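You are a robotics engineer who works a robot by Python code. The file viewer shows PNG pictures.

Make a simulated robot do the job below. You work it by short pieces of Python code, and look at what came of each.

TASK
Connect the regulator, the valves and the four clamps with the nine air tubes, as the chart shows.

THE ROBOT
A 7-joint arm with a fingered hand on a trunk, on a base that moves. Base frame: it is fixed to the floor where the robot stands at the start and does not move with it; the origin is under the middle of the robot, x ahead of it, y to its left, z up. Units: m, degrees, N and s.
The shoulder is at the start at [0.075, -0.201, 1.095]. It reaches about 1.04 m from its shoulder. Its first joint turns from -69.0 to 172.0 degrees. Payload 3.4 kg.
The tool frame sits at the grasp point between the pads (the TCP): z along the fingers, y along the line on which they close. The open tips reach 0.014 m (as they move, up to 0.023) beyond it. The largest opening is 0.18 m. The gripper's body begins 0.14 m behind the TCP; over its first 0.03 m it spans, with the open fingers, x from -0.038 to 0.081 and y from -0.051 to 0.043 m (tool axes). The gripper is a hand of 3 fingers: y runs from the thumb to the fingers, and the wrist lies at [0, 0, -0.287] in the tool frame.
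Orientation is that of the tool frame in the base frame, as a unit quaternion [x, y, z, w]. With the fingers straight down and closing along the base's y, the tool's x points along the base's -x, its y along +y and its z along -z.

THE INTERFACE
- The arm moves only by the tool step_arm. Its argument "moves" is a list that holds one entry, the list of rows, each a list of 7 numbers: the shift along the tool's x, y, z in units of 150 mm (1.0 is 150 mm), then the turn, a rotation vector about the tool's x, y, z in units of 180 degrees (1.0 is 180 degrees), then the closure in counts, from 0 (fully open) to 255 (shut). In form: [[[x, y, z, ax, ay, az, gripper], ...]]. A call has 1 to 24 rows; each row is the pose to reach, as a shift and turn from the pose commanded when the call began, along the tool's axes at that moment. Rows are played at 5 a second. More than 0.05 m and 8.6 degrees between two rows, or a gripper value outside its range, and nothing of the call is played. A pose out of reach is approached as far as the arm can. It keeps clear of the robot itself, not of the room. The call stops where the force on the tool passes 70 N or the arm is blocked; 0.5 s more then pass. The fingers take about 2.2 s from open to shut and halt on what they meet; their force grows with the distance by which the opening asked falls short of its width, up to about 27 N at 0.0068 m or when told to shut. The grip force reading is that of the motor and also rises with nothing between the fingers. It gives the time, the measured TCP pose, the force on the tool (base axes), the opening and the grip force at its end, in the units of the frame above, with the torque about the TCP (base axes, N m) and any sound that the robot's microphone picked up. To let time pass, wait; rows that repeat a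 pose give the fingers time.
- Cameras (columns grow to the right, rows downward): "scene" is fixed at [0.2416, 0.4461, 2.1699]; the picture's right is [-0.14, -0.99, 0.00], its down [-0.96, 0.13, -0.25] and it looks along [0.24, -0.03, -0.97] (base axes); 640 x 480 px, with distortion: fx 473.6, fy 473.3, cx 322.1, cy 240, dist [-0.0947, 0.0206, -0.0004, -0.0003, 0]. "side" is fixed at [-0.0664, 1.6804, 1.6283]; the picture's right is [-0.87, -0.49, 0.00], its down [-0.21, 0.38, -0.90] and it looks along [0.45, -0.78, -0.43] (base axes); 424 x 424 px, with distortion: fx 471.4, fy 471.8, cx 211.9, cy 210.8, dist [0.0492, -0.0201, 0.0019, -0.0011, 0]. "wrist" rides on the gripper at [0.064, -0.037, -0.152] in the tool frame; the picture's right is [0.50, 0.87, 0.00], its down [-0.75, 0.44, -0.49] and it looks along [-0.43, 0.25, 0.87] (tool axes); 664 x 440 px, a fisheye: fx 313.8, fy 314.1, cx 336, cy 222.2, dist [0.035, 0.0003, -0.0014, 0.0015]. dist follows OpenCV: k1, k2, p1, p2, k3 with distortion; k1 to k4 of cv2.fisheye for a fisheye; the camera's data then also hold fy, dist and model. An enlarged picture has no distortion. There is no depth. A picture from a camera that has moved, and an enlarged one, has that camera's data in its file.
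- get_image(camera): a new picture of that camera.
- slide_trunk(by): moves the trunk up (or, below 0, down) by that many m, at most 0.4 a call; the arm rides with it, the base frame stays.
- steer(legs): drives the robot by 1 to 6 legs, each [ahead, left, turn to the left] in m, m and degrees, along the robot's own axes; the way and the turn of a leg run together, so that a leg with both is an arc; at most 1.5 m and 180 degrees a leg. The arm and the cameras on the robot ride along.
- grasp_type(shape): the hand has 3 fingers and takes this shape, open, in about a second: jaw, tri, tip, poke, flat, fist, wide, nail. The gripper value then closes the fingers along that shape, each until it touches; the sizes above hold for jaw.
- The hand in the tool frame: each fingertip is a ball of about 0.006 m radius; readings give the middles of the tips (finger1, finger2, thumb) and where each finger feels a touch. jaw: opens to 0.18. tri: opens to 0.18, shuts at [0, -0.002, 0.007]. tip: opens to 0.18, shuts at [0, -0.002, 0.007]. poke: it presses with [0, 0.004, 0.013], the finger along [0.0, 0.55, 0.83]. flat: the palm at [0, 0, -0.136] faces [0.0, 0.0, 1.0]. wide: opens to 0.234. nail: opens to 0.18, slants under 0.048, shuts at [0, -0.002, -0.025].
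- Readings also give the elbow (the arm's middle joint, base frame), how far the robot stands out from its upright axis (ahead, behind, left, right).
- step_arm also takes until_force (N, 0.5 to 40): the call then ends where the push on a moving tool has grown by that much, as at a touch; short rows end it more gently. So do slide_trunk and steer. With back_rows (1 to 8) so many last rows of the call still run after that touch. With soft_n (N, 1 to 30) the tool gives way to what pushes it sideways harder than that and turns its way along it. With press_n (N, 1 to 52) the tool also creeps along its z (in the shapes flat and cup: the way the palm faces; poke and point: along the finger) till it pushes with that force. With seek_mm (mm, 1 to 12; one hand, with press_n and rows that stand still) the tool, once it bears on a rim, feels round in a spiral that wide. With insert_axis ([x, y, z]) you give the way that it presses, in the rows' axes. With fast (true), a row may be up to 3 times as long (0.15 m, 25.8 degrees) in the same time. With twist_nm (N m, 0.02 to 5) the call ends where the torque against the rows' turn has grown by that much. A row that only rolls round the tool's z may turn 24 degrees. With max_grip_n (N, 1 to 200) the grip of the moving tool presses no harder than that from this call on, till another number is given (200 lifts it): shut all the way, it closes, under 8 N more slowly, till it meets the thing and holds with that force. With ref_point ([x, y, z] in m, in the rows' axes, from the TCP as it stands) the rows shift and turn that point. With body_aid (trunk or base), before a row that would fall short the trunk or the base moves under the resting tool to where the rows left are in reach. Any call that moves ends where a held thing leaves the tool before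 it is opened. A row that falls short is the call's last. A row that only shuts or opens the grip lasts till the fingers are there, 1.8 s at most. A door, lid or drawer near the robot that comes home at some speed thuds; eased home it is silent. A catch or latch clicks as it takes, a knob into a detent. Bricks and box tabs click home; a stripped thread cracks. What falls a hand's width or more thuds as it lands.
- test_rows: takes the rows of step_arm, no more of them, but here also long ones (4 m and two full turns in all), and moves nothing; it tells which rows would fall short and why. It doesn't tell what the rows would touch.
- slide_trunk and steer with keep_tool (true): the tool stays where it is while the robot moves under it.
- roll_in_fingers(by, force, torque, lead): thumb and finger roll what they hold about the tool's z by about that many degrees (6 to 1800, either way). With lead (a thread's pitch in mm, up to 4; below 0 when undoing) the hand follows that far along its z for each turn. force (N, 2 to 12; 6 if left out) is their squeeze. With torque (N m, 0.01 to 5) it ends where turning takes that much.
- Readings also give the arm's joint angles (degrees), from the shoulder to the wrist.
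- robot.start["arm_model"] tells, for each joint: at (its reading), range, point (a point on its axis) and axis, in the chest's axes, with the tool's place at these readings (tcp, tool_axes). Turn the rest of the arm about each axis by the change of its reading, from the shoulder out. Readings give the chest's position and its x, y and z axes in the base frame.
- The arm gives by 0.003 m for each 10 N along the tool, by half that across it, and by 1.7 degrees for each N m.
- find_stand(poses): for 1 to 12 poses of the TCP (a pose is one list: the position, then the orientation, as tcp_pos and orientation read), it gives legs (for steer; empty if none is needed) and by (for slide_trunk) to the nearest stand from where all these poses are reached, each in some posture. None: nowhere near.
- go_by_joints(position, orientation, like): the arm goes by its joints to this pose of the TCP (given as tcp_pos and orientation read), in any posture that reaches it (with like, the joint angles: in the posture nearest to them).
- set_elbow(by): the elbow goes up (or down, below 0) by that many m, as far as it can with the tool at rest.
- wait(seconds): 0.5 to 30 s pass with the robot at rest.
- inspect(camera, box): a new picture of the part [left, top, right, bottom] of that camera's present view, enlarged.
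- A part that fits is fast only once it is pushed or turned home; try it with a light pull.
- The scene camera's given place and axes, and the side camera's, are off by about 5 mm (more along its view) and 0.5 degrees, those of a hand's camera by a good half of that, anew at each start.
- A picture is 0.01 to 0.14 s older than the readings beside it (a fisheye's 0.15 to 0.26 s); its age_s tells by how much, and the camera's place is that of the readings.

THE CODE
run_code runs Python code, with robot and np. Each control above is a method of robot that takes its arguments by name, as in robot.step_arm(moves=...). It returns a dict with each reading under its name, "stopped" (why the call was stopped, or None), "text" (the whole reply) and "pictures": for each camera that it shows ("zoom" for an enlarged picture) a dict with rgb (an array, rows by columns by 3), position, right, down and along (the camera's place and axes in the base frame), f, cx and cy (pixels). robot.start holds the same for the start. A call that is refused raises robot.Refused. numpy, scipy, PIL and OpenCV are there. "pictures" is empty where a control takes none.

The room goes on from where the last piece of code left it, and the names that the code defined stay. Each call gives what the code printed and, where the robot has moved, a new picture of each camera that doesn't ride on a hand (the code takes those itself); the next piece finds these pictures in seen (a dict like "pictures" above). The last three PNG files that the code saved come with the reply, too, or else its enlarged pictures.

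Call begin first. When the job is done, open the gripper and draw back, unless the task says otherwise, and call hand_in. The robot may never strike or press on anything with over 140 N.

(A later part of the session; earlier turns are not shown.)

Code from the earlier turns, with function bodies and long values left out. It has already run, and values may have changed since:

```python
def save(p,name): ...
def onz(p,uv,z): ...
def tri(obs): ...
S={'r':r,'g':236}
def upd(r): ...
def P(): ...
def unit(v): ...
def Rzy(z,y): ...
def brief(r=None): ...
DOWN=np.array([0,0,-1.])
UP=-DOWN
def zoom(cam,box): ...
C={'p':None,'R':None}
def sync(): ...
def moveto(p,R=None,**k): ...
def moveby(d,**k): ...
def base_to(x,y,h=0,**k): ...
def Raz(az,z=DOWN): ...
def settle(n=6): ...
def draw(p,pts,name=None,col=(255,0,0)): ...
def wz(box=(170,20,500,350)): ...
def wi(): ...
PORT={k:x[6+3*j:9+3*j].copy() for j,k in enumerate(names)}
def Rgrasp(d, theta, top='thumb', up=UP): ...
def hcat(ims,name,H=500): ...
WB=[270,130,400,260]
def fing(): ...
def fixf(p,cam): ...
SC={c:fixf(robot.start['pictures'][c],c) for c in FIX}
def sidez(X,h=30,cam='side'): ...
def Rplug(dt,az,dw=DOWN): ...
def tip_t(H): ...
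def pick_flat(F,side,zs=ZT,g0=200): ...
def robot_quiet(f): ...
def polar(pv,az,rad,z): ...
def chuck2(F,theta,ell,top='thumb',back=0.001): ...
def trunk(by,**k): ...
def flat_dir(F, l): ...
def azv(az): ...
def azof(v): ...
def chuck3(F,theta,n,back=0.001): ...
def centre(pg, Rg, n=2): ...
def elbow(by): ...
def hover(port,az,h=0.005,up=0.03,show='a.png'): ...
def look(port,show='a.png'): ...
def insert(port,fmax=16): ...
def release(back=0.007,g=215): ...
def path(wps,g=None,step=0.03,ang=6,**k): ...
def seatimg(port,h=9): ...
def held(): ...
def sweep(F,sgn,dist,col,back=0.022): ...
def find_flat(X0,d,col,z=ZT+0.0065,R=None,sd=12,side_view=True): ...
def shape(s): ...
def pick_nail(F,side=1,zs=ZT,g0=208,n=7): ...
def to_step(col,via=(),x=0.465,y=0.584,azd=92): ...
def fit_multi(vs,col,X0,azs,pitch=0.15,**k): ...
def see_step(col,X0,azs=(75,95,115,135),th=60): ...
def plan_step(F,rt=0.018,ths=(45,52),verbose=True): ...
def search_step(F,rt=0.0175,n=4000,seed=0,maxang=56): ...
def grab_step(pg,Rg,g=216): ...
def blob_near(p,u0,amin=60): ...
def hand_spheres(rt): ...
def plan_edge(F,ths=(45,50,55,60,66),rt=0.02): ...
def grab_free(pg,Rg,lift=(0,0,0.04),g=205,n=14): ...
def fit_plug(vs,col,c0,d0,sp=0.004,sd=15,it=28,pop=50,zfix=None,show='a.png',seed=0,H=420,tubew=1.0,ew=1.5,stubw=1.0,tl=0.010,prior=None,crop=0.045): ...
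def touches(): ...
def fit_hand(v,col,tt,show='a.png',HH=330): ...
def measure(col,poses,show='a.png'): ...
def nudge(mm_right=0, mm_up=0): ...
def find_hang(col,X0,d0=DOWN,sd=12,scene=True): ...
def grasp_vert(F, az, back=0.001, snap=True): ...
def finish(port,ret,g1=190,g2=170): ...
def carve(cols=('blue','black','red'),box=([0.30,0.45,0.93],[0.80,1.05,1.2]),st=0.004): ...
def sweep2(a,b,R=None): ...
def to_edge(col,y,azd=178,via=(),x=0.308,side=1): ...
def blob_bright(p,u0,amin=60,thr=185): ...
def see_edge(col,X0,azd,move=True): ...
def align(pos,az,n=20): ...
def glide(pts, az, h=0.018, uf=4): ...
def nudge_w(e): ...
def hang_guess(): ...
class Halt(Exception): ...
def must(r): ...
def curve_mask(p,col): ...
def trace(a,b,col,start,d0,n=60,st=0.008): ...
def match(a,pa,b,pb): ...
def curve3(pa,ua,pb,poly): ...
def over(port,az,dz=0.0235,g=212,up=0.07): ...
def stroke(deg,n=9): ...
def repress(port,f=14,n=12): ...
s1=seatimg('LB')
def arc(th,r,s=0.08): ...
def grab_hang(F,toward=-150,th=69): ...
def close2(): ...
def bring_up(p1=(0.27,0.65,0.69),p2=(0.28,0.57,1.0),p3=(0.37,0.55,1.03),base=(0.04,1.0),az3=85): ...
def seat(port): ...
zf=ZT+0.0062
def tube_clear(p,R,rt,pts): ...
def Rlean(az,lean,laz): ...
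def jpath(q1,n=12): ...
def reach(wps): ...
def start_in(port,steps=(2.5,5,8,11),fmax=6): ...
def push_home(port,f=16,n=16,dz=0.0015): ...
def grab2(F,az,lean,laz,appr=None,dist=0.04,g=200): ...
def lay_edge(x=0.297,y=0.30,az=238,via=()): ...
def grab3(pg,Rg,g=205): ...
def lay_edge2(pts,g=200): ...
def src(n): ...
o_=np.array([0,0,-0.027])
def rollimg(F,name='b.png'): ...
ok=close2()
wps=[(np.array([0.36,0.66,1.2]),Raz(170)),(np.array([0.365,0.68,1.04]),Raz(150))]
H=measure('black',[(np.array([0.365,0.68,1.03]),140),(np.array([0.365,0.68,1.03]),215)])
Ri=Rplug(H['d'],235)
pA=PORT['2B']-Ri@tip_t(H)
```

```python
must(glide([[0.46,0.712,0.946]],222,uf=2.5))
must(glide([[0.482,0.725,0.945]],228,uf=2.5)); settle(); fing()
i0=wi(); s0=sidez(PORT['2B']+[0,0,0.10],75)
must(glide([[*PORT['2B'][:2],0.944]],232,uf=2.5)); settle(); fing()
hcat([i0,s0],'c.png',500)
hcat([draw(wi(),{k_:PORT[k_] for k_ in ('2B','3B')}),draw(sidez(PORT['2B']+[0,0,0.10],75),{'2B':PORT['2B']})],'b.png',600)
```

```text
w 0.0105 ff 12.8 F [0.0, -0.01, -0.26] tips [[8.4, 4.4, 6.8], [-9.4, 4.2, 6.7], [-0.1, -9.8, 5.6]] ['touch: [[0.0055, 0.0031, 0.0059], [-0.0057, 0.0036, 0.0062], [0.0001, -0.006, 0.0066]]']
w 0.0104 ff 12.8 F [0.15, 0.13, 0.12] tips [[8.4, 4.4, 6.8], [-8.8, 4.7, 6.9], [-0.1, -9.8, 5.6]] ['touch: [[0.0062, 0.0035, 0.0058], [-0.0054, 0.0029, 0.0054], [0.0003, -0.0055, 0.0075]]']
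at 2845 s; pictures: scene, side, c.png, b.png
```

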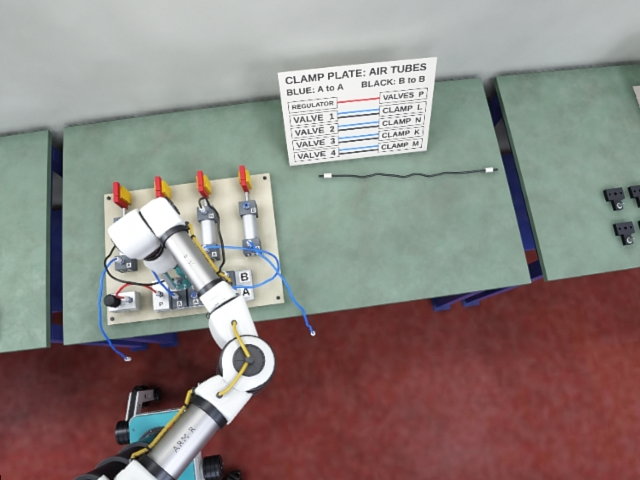

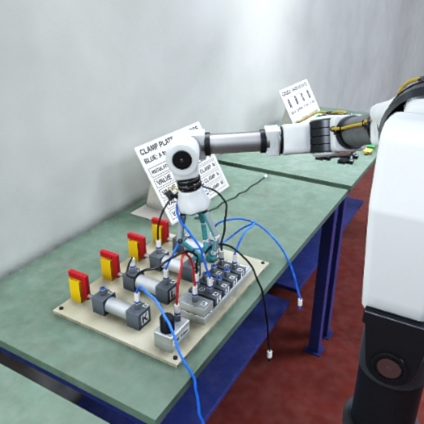

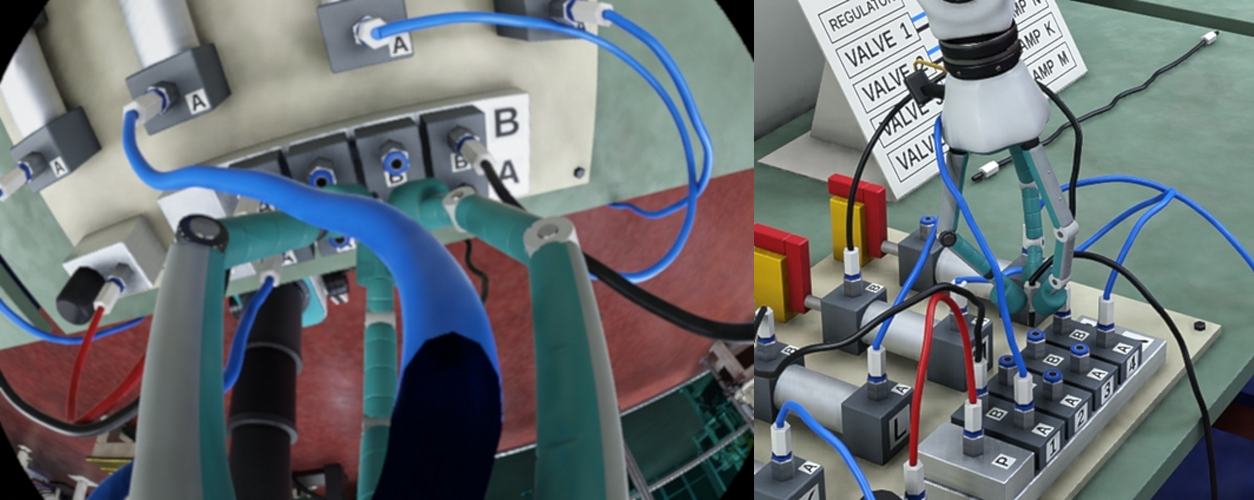

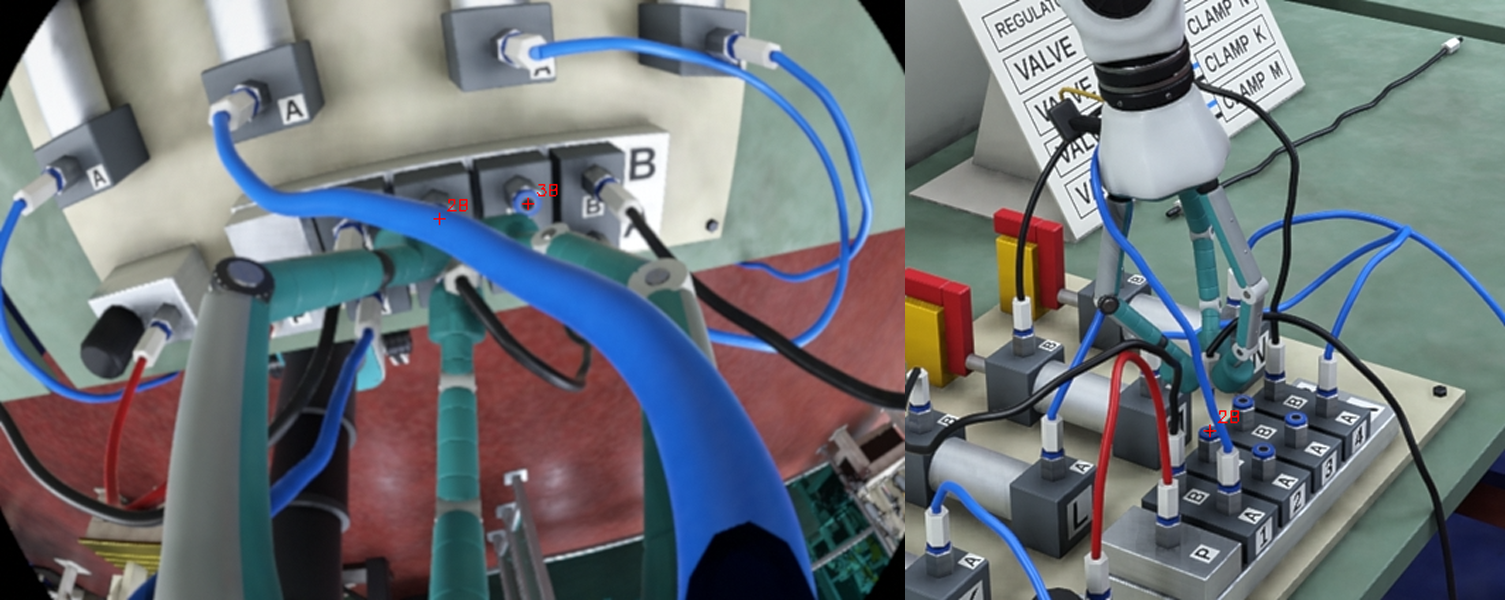

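```python
a,b=hover('2B',232,up=0); print((P()-C['p'])*1000)
hcat([draw(wi(),{k_:PORT[k_] for k_ in ('2B','3B')}),draw(sidez(PORT['2B']+[0,0,0.10],75),{'2B':PORT['2B']})],'b.png',600)
```

```text
clear (0.0171, 'f2A', 15)
seen 1 offset [-0.5539 -2.3499  0.3311] [-0.5539 -2.3499  0.3311]
w 0.0109 ff 12.7 F [0.08, -0.35, 0.14] tips [[8.0, 5.6, 6.4], [-8.3, 5.0, 6.7], [0.5, -8.6, 5.6]] ['touch: [[0.0049, 0.0031, 0.006], [-0.0064, 0.0032, 0.006], [-0.0002, -0.0053, 0.0072]]']
[ 1.3461  1.4501 -0.4689]
at 2852 s; pictures: scene, side, a.png, b.png
```

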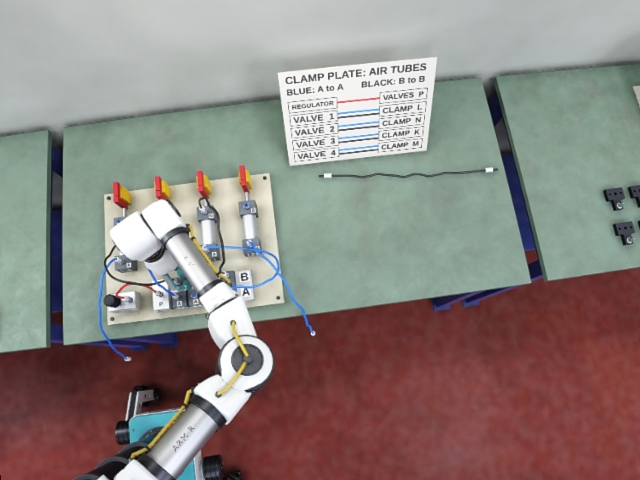

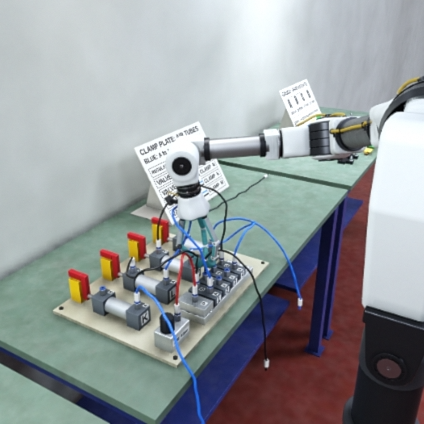

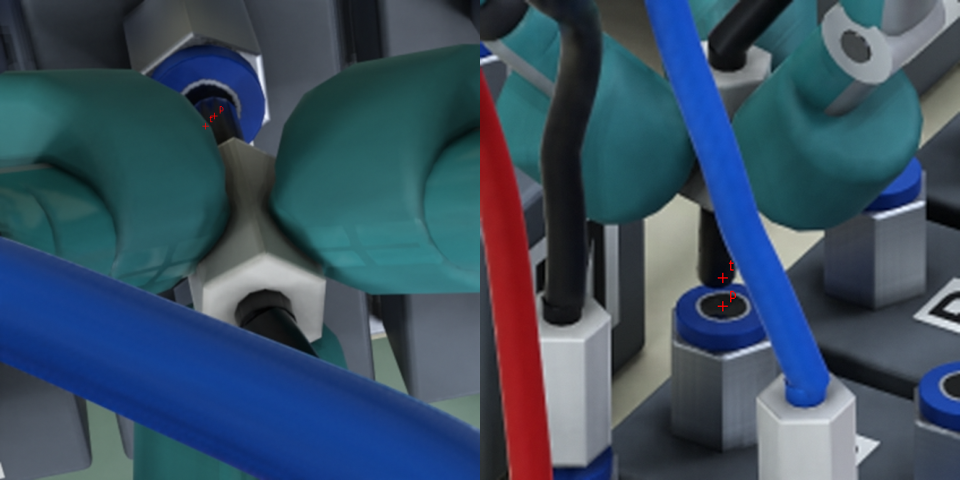

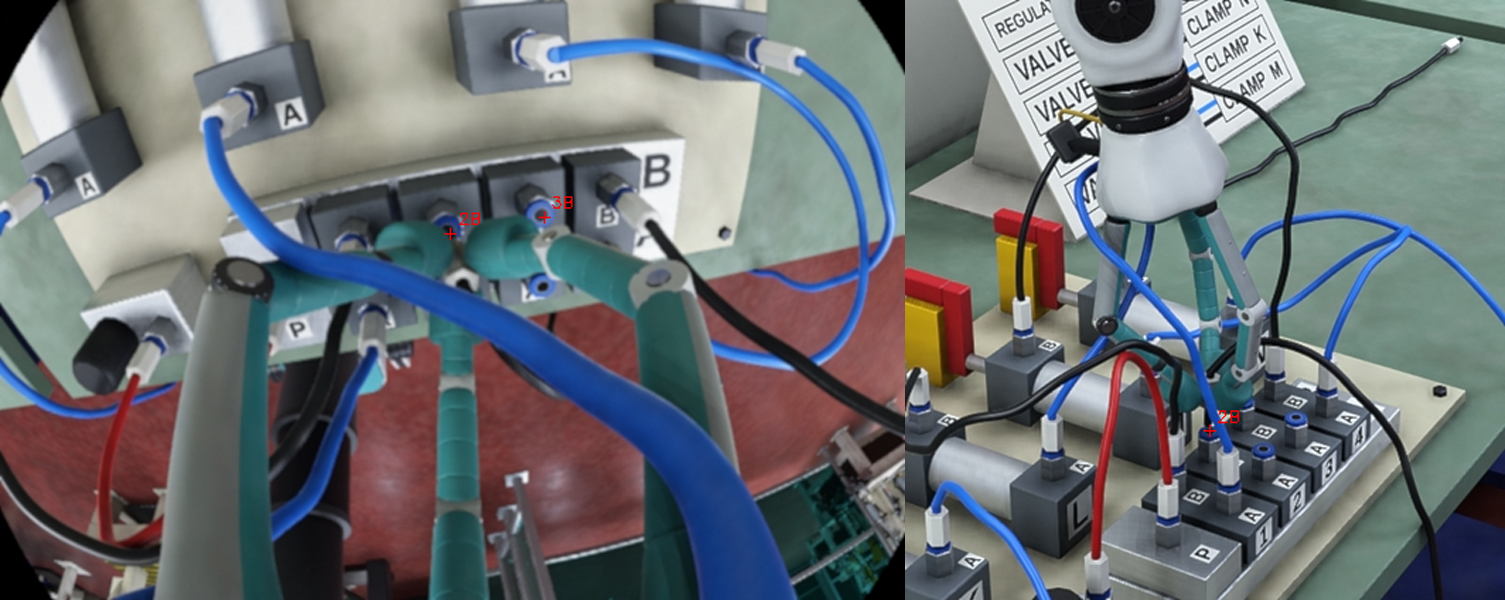

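```python
nudge_w([1.8,-0.6,0]); print((P()-C['p'])*1000); fing(); a,b=look('2B')
```

```text
[ 1.2461  0.4501 -0.2689]
w 0.011 ff 12.8 F [-0.17, -0.37, 0.19] tips [[8.0, 5.6, 6.4], [-8.3, 5.0, 6.7], [0.5, -8.6, 5.6]] ['touch: [[0.0047, 0.0038, 0.0059], [-0.0064, 0.0038, 0.0064], [-0.0005, -0.0055, 0.006]]']
at 2854 s; pictures: scene, side, a.png
```

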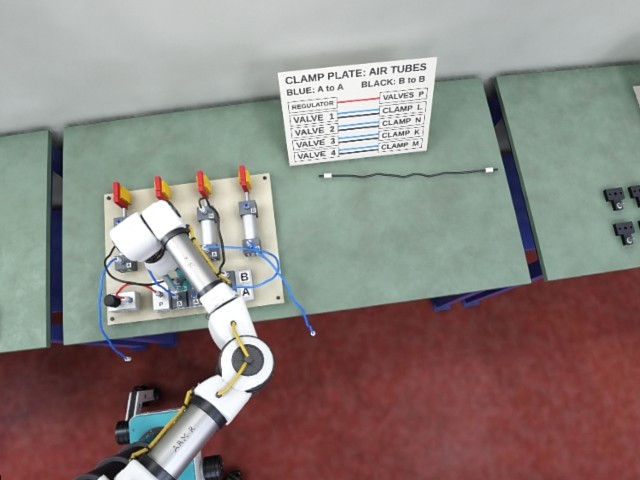

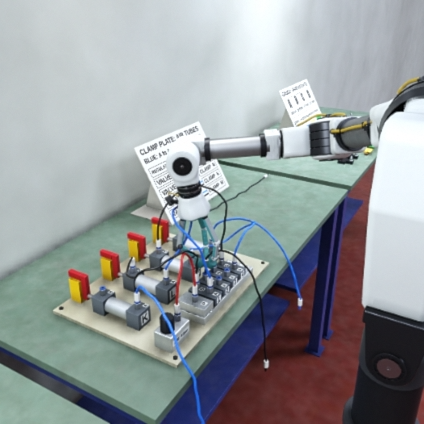

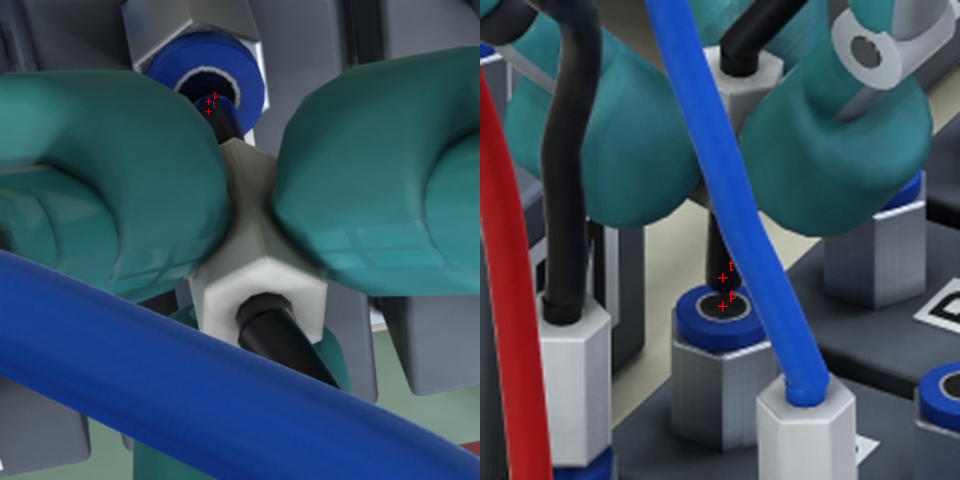

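```python
print(seat('2B'))
```

```text
(2.5, np.float64(3.7), [-0.9, -0.4, 1.5], 0.011)
(5, np.float64(3.5), [-0.3, -0.1, 3.4], 0.0111)
(10, np.float64(7.0), [-0.2, -0.3, 6.6], 0.0109)
(15, np.float64(9.9), [0.7, -0.4, 11.8], 0.0116)
(19, np.float64(15.1), [0.7, -0.2, 9.6], 0.0116)
(21, np.float64(15.5), [0.5, 0.0, 12.0], 0.0116)
(22.5, np.float64(15.2), [0.5, -0.4, 13.5], 0.0117)
(24, np.float64(16.5), [-0.4, -0.2, 17.4], 0.0119)
released at [2.2, 0.54, 4.82]
w 0.0266 ff 0.0 F [0.07, -0.32, 1.34] tips [[16.1, 9.9, 6.7], [-17.1, 10.5, 7.9], [0.3, -19.9, 8.1]] []
True
at 2876 s; pictures: scene, side, a.png
```

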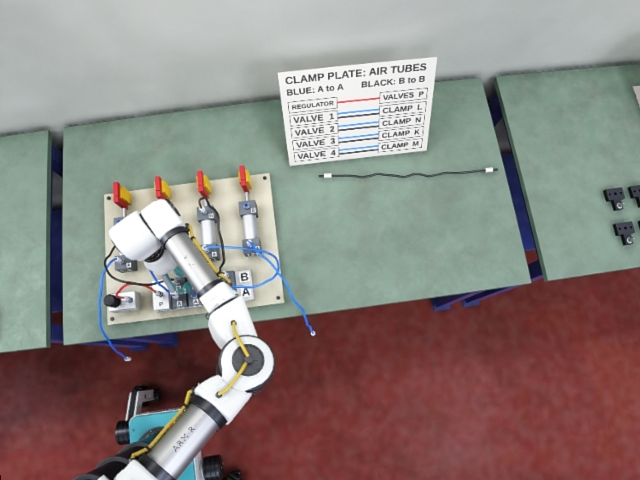

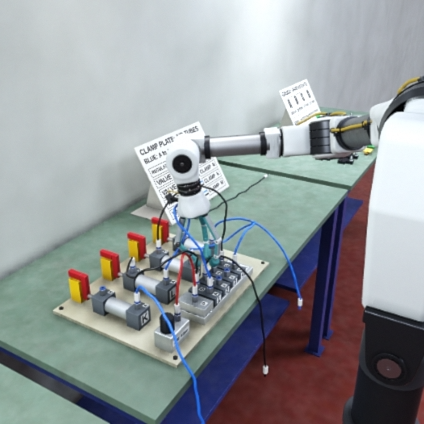

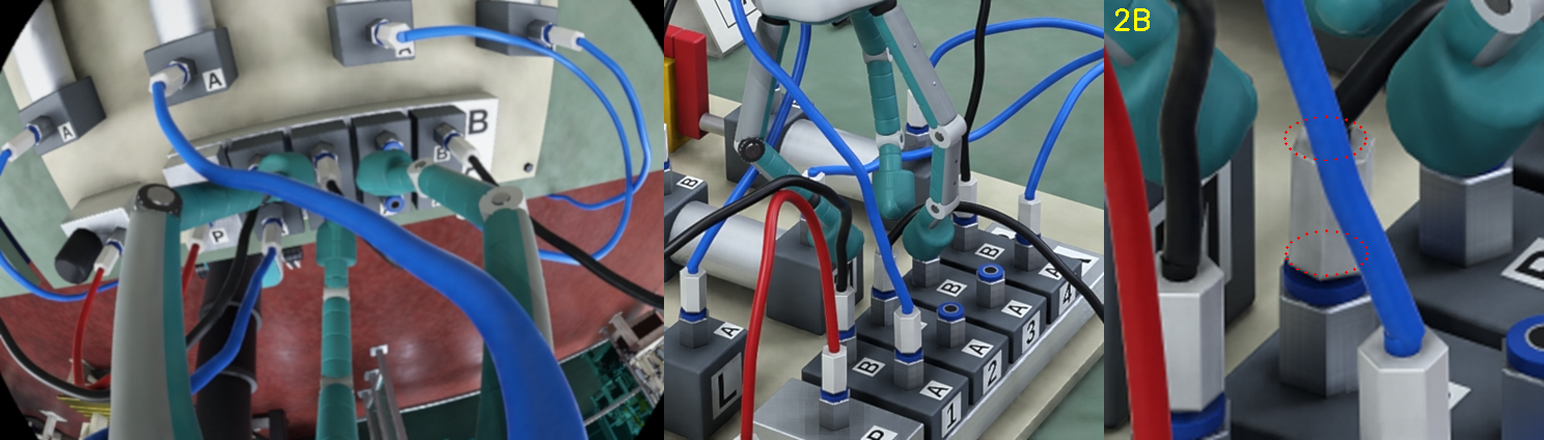

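```python
print(P())
must(moveby([-0.003,-0.003,0.035],step=0.005,until_force=2)); s0=sidez(PORT['2B']+[0,0,0.10],75)
must(moveby([-0.025,-0.03,0.012],step=0.006,until_force=2)); s1=sidez(PORT['2B']+[0,0,0.10],75)
must(moveby([-0.07,-0.012,0.01],step=0.008,until_force=2)); settle()
hcat([s0,s1,sidez(PORT['2B']+[0,0,0.10],75)],'b.png',480); save(wi(),'a.png')
```

```text
[0.4891 0.7511 0.9693]
STOP stopped in row 6: the force on the tool changed by as much as was asked; the commanded pos [0.4861 0.7492 0.9888] [-0.9, -0.4, -1.4]
Traceback (most recent call last):
  File "code295", line 2, in <module>
    must(moveby([-0.003,-0.003,0.035],step=0.005,until_force=2)); s0=sidez(PORT['2B']+[0,0,0.10],75)
    ~~~~^^^^^^^^^^^^^^^^^^^^^^^^^^^^^^^^^^^^^^^^^^^^^^^^^^^^^^^^
  File "code100", line 3, in must
    if r['stopped'] or r.get('short'): raise Halt(r['stopped'] or 'short')
                                       ^^^^^^^^^^^^^^^^^^^^^^^^^^^^^^^^^^^
Halt: stopped in row 6: the force on the tool changed by as much as was asked; the commanded pose now lies on the row's line, as far along as the tool got
at 2878 s; pictures: scene, side
```

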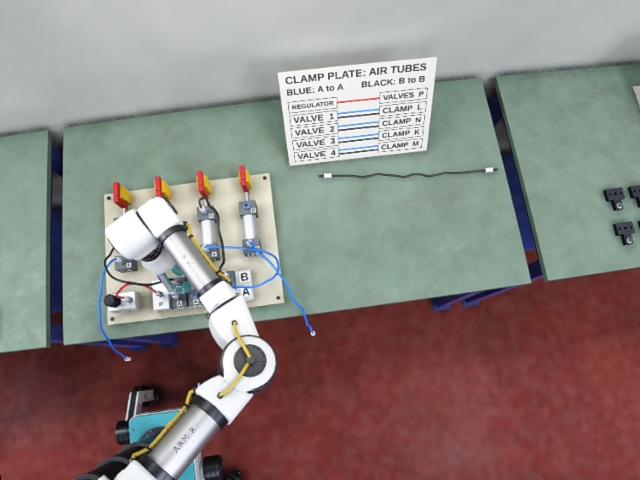

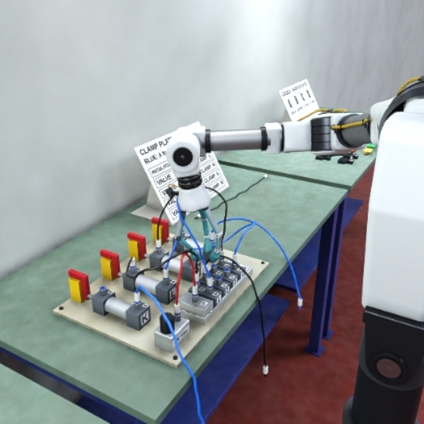

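```python
upd(robot.wait(seconds=1.0)); fing()
hcat([wi(),sidez(PORT['2B']+[0,0,0.12],60)],'b.png',620)
```

```text
w 0.0284 ff 0.1 F [-0.85, -0.08, -1.1] tips [[16.1, 9.9, 6.7], [-17.1, 10.5, 7.9], [0.4, -19.4, 7.0]] []
at 2879 s; pictures: scene, side, b.png
```

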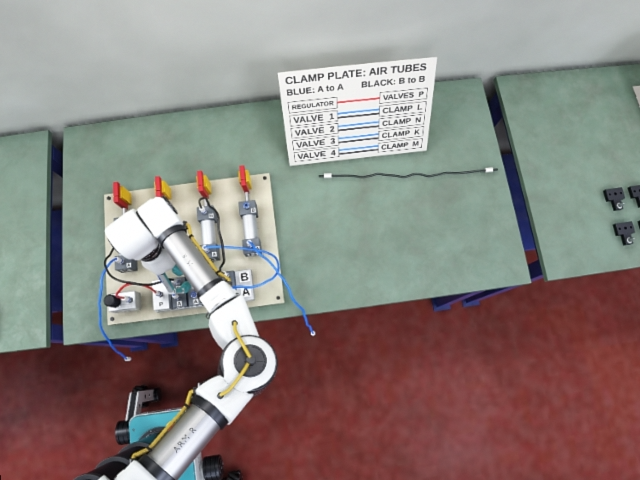

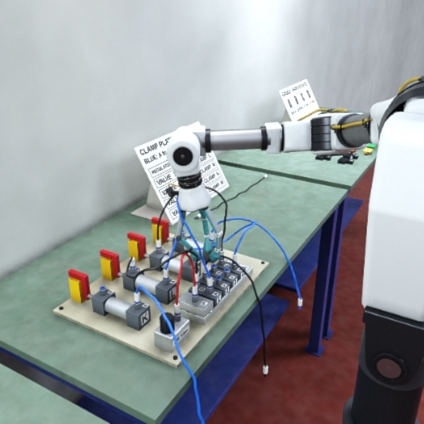

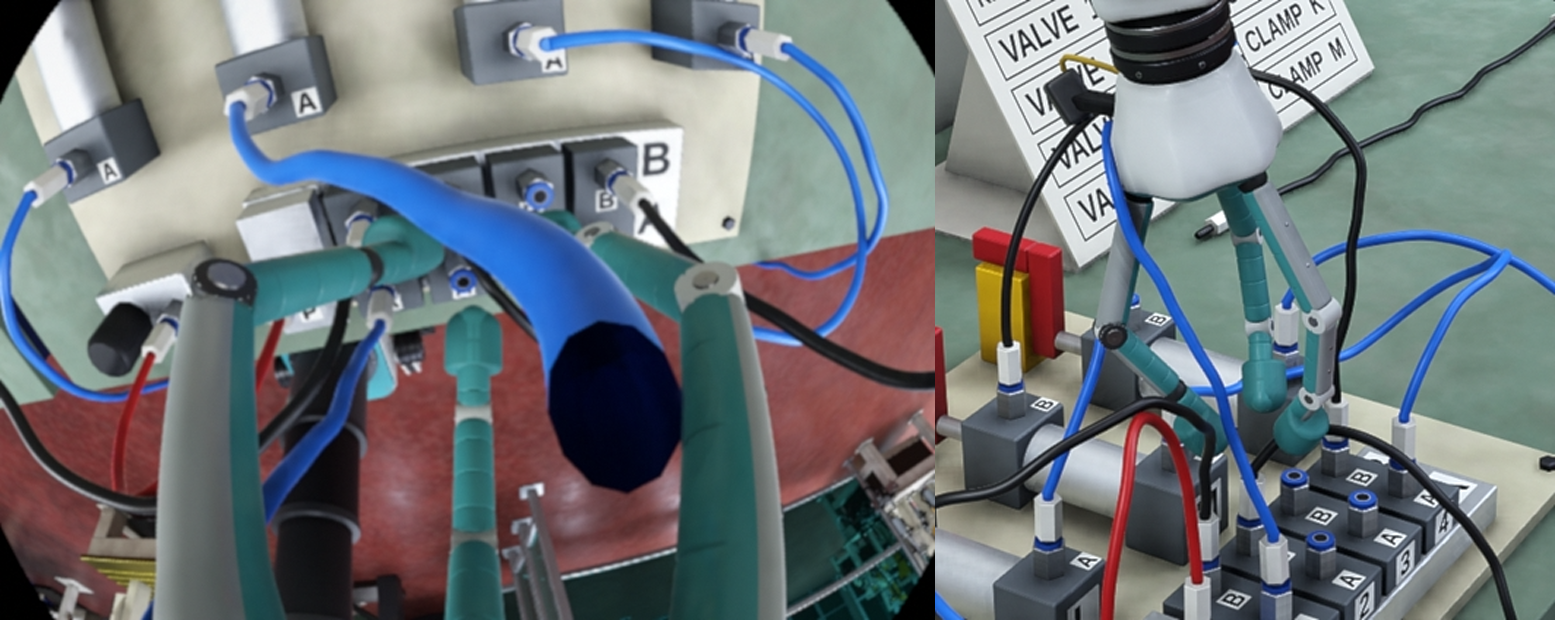

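```python
must(moveby([-0.012,-0.012,0.0],step=0.004,until_force=2.5)); upd(robot.wait(seconds=0.6)); fing()
must(moveby([-0.018,-0.018,0.002],step=0.004,until_force=2.5)); upd(robot.wait(seconds=0.6)); fing()
hcat([wi(),sidez(PORT['2B']+[0,0,0.12],60)],'b.png',620)
```

```text
w 0.0284 ff 0.1 F [0.27, 0.4, -0.15] tips [[16.1, 9.9, 6.7], [-17.1, 10.5, 7.9], [0.4, -19.4, 7.0]] []
w 0.0272 ff 0.0 F [0.58, 0.33, -0.16] tips [[16.1, 9.9, 6.7], [-17.1, 10.5, 7.9], [0.0, -19.7, 7.3]] []
at 2884 s; pictures: scene, side, b.png
```

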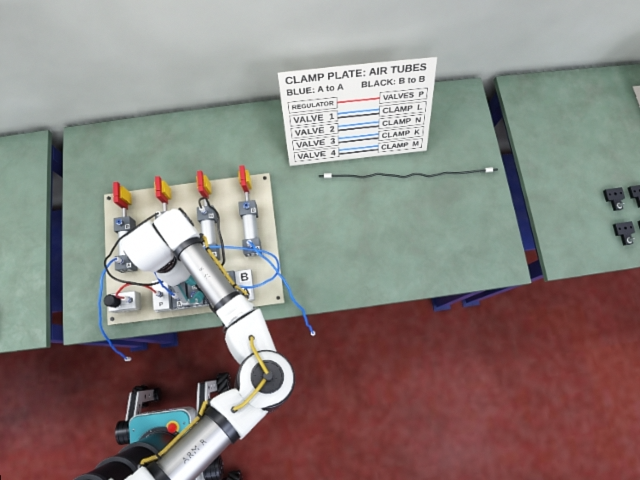

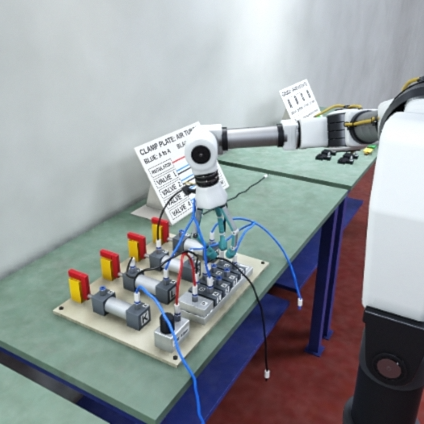

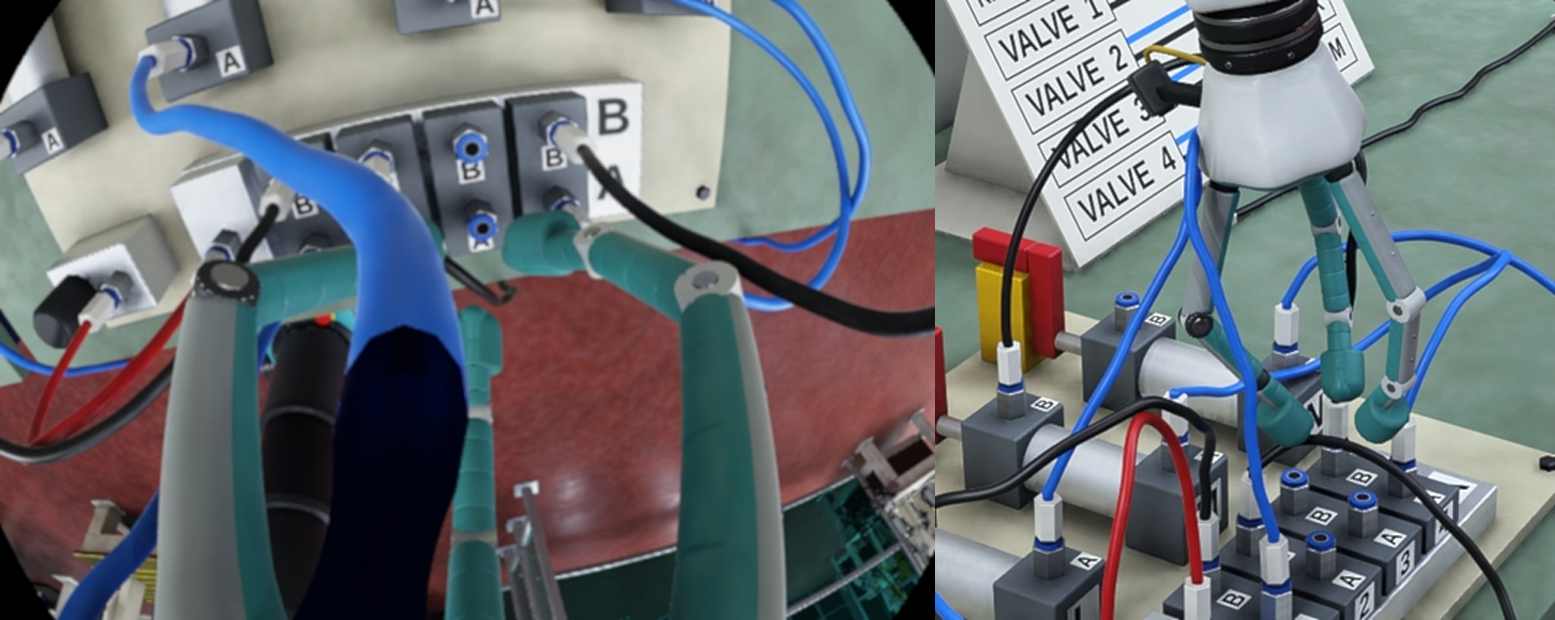

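```python
must(moveby([-0.03,-0.008,0.008],step=0.005,until_force=2.5))
must(moveby([-0.07,0.0,0.02],step=0.008,until_force=2.5)); settle(); fing()
hcat([wi(),sidez(PORT['2B']+[0,0,0.08],80)],'b.png',560)
hcat([seatimg(p_) for p_ in ('2B','1A','LA','1B')],'a.png',360)
```

```text
w 0.0276 ff 0.1 F [-0.42, -0.29, 0.06] tips [[16.1, 9.9, 6.7], [-17.1, 10.5, 7.9], [0.0, -19.7, 7.3]] []
at 2890 s; pictures: scene, side, b.png, a.png
```

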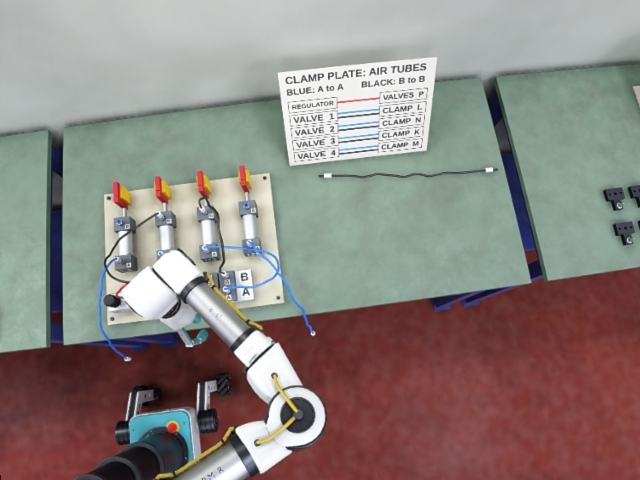

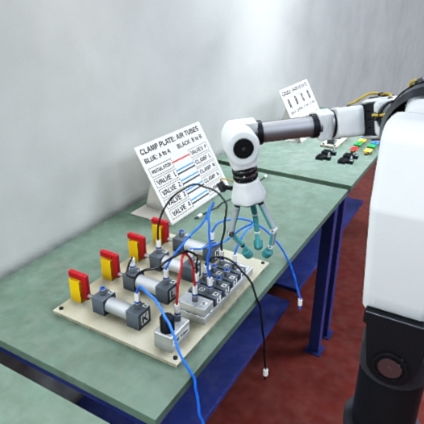

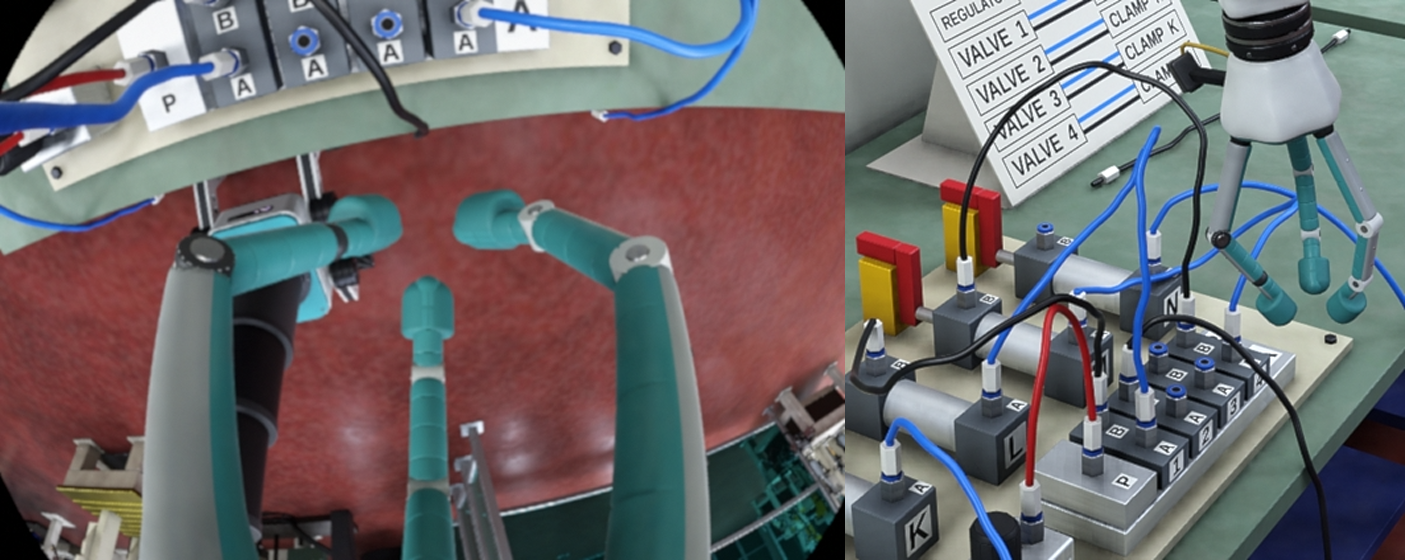

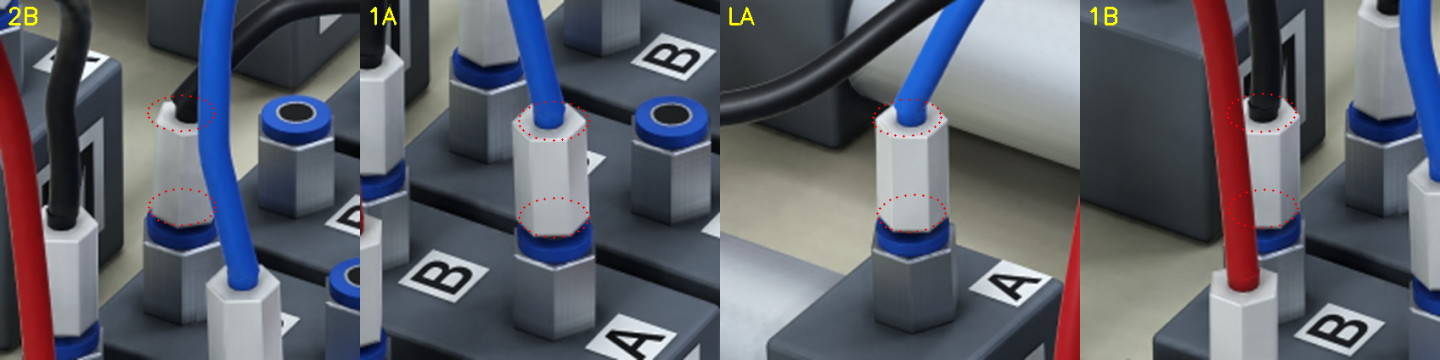

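```python
wps=[(np.array([0.35,0.68,1.2]),Raz(215)),(np.array([0.40,0.55,1.2]),Raz(180))]
reach(wps); must(path(wps,step=0.025,ang=6))
base_to(0.0,0.6); base_to(0.06,0.2); settle(8); sync(); brief(); print(S['r']['robot x, y, heading'],S['r']['chest position'],S['r']['elbow'])
trunk(-0.10); settle(); sync()
k=fixf(zoom('scene',[275,125,525,312]),'scene'); save(k,'c.png')
shape('jaw')
X=onz(k,np.array([544,117.]),zf); Xt=onz(k,np.array([566,116.]),zf); d=unit(Xt-X); print(X,azof(d))
R_=Rzy(DOWN,-np.cross(UP,d))
reach([(X+[0,0,0.1]+R_@[0.03,-0.018,0],R_),(X+[0,0,-0.03],R_)])
F=find_flat(X,d,'black',z=zf,side_view=False,R=R_); brief()
```

```text
t 2900.9 pos [0.4896, -0.3008, 1.1985] q [0.709, -0.706, -0.002, -0.001] F [0.6, -0.3, -0.9] [-0.3, -0.1, 0.24] w 0.0276 ff 0.1 J [58.7, 84.0, -48.2, 94.1, -92.4, 100.9, 8.9] stop None
[0.0587, 0.1989, 0.4] [0.0605, 0.1893, 1.4383] [0.1477, -0.3821, 1.4242]
[ 0.7083 -0.1507  0.8562] -95.3
{'c': array([ 0.7093, -0.1476,  0.8562]), 'd': array([-0.0284, -0.9996,  0.    ]), 'a': array([-0.4279,  0.0121,  0.9037]), 'b': array([-0.9034,  0.0256, -0.4281]), 's': 433}
t 2909.9 pos [0.7255, -0.1798, 0.9601] q [-0.674, 0.739, 0.001, -0.001] F [-0.4, 0.0, 0.2] [0.06, 0.39, -0.21] w 0.1099 ff 0.1 J [63.9, 40.4, -45.9, 52.9, -122.0, 97.3, 8.2] stop None
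at 2910 s; pictures: scene, side, c.png, a.png
```

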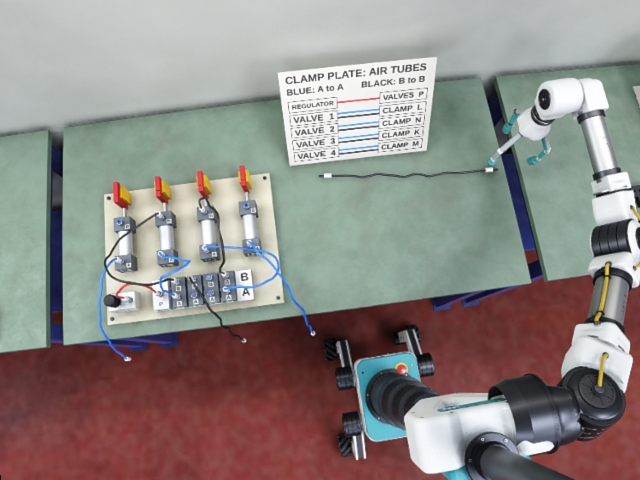

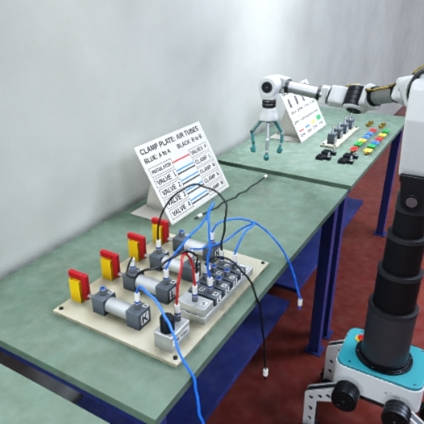

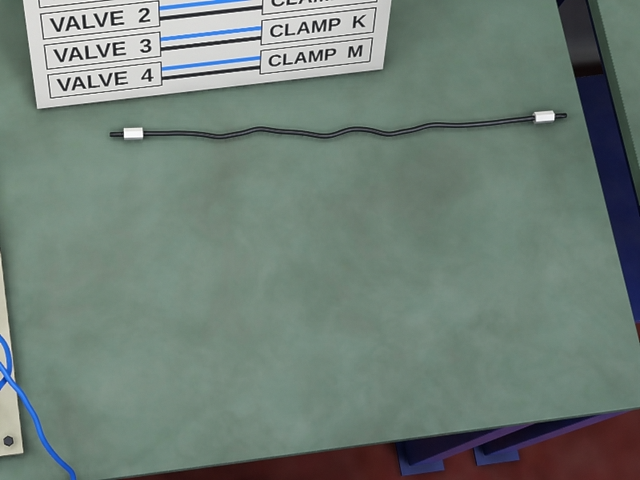

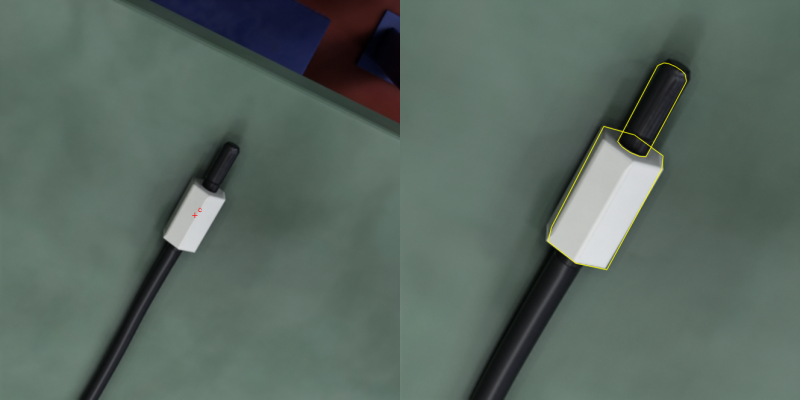

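```python
F['c']=F['c']-0.001*F['d']
r=pick_nail(F,side=-1); print(held()); brief()
```

```text
touch z 0.8323
w 0.0336 ff 0.1 F [0.2, 0.0, 0.7] tips [[20.3, 11.5, -24.4], [-19.5, 11.1, -25.4], [-0.1, -23.1, -25.3]] ['touch: [-, -, [-0.0004, -0.0218, -0.0179]]']
w 0.0147 ff 7.3 F [0.22, -0.15, 3.05] tips [[8.8, 8.4, -27.2], [-10.6, 7.1, -25.8], [0.0, -13.1, -25.8]] ['touch: [[0.0075, 0.0043, -0.0242], [-0.006, 0.0054, -0.0247], [0.0012, -0.0105, -0.0245]]']
w 0.0139 ff 6.9 F [0.08, 0.15, -0.41] tips [[8.9, 8.5, -25.9], [-10.6, 7.1, -25.8], [-0.1, -12.8, -25.1]] ['touch: [[0.0069, 0.0031, -0.0237], [-0.0066, 0.004, -0.025], [-0.0007, -0.0092, -0.0245]]']
True
t 2926.5 pos [0.7074, -0.1453, 0.8556] q [-0.698, 0.717, 0.002, 0.0] F [0.2, -0.7, -0.1] [0.08, 0.15, -0.41] w 0.0139 ff 6.9 J [55.3, 38.1, -47.3, 53.8, -122.8, 88.4, 7.8] stop None
    ['touch: [[0.0069, 0.0031, -0.0237], [-0.0066, 0.004, -0.025], [-0.0007, -0.0092, -0.0245]]']
at 2927 s; pictures: scene, side, b.png
```

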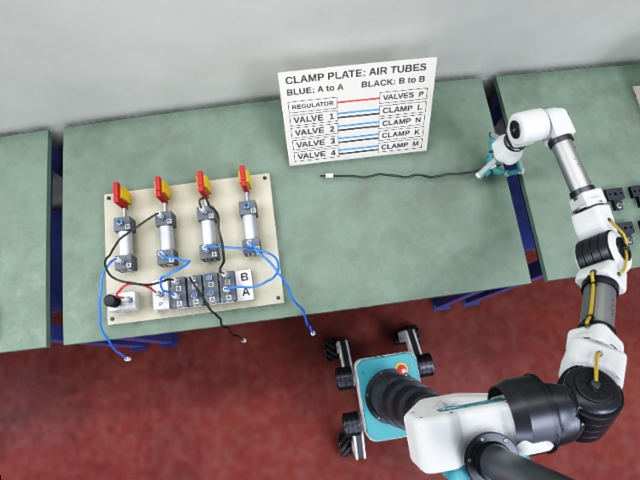

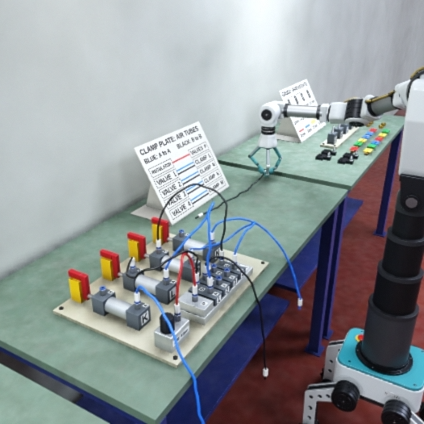

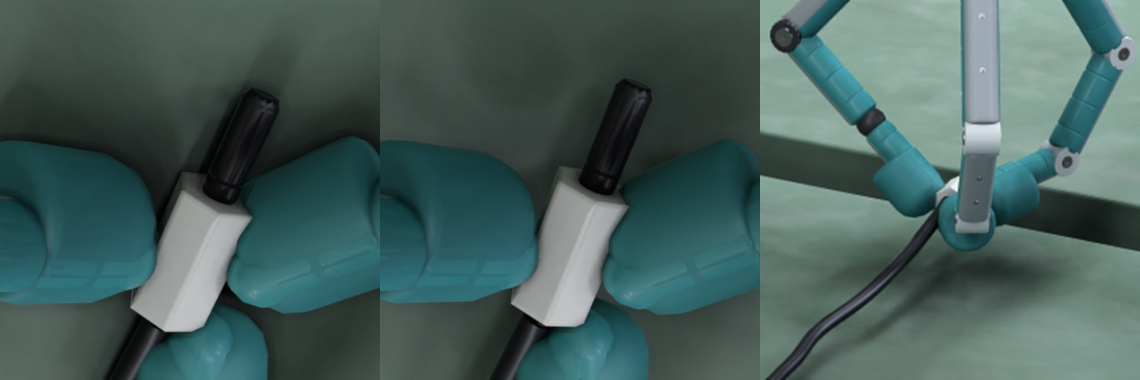

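```python
wps=[(np.array([0.62,-0.14,0.888])+o_,Raz(160)),(np.array([0.51,-0.105,0.888])+o_,Raz(143))]
reach(wps); must(path(wps,step=0.012,ang=4)); fing()
trunk(0.09,keep_tool=True)
base_to(-0.02,0.52,keep_tool=True); settle(10); sync(); fing(); brief()
lay_edge2([[0.40,-0.05,0.885,130],[0.303,0.012,0.868,120]])
```

```text
w 0.0137 ff 7.0 F [-0.2, 0.8, -1.0] tips [[8.9, 8.5, -25.9], [-8.8, 7.3, -26.4], [-0.1, -12.8, -25.1]] ['touch: [[0.0067, 0.0024, -0.0221], [-0.0061, 0.0037, -0.025], [-0.0004, -0.0087, -0.0247]]']
w 0.0129 ff 7.3 F [0.3, 0.08, -0.42] tips [[7.9, 6.6, -26.0], [-8.8, 7.3, -26.4], [-0.1, -12.8, -25.1]] ['touch: [[0.0063, 0.0028, -0.0218], [-0.0069, 0.0039, -0.0254], [-0.0008, -0.0088, -0.0238]]']
t 2939.9 pos [0.5114, -0.107, 0.857] q [-0.446, 0.895, -0.001, 0.002] F [-0.5, 1.1, 0.0] [0.3, 0.08, -0.42] w 0.0129 ff 7.3 J [42.6, 52.9, -38.6, 34.0, -113.7, 73.4, 9.7] stop None
    ['touch: [[0.0063, 0.0028, -0.0218], [-0.0069, 0.0039, -0.0254], [-0.0008, -0.0088, -0.0238]]']
w 0.0128 ff 6.5 F [-0.08, 0.41, -0.33] tips [[7.9, 6.6, -26.0], [-8.8, 7.3, -26.4], [-0.1, -12.8, -25.1]] ['touch: [[0.0061, 0.0018, -0.0214], [-0.0061, 0.0041, -0.0249], [-0.0005, -0.0092, -0.024]]']
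at 2956 s; pictures: scene, side, b.png
```

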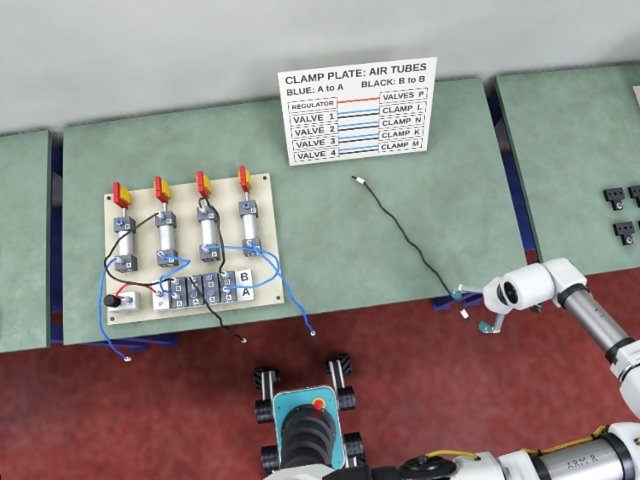

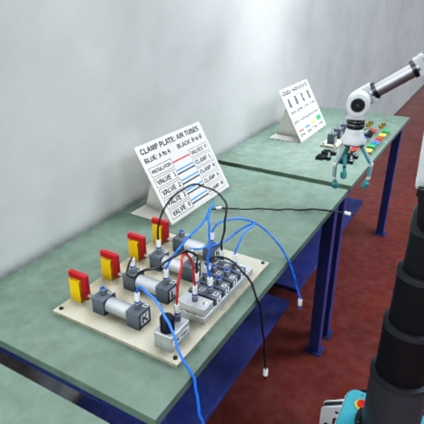

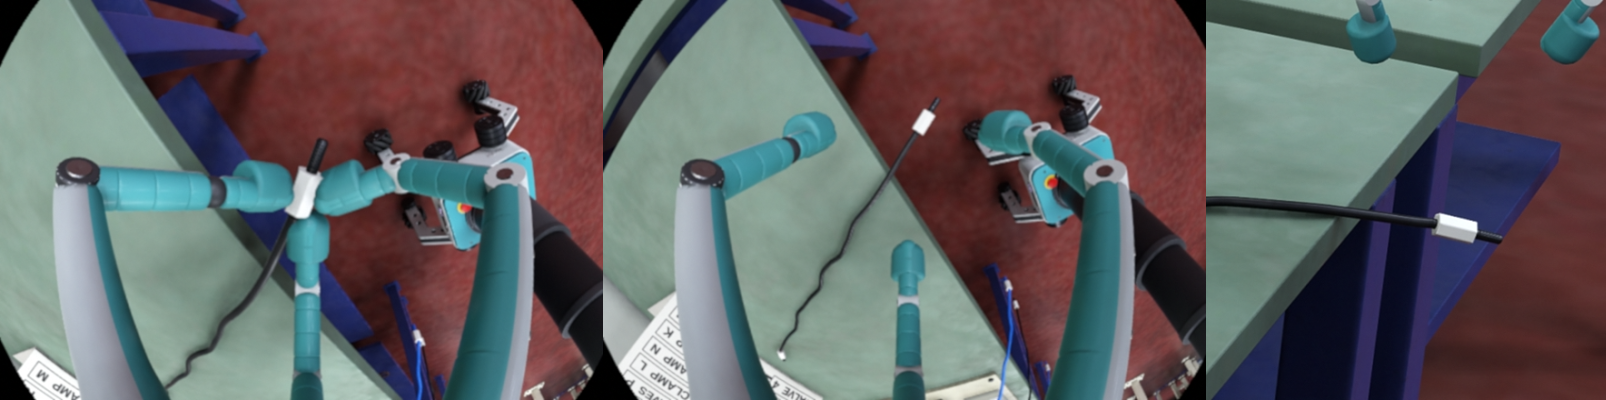

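```python
Xe,e=tri([(SC['side'],(347,213)),(wi(),((924-603)*1.1,122*1.1))]); print(Xe,e)
must(moveto(Xe+[0.025,0.01,0.10],Rgrasp(azv(-142),15),g=90,step=0.02,ang=6)); settle(); brief()
F=see_edge('black',Xe,-148,move=False)
if F: rf=plan_edge(F,ths=(45,50,55)); print('pitch',np.degrees(np.arcsin(F['d'][2]))); rollimg(F)
```

```text
[0.2954 0.0169 0.8441] [0.0006726374847409372, 0.0006726374847409292]
t 2959.9 pos [0.3204, 0.0274, 0.945] q [0.435, 0.891, -0.119, -0.057] F [1.2, 0.4, -0.2] [-0.15, 0.4, 0.22] w 0.1171 ff 0.0 J [12.6, 74.7, -28.8, 98.7, -113.4, 91.4, 159.3] stop None
[0.2949 0.0157 0.8434] [0.0009937282372582468, 0.0009937282372583873]
{'c': array([0.296 , 0.0158, 0.8426]), 'd': array([-0.8566, -0.4576, -0.2384]), 'a': array([ 0.0188, -0.4895,  0.8718]), 'b': array([-0.5156,  0.7423,  0.4279]), 's': 532} -151.9
flat at -26
45 [(-86, -0.0246), (-56, -0.025), (-41, -0.0172), (-26, -0.01), (-11, -0.0041), (4, 0.0053), (34, 0.0167)]
50 [(-86, -0.0238), (-56, -0.0247), (-41, -0.0199), (-26, -0.0136), (-11, -0.0069), (4, 0.0027), (34, 0.0102)]
55 [(-86, -0.0232), (-56, -0.0221), (-41, -0.0235), (-26, -0.0174), (-11, -0.0078), (4, -0.001), (34, 0.0045)]
pitch -13.790783047188643
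at 2960 s; pictures: scene, side, a.png, b.png
```

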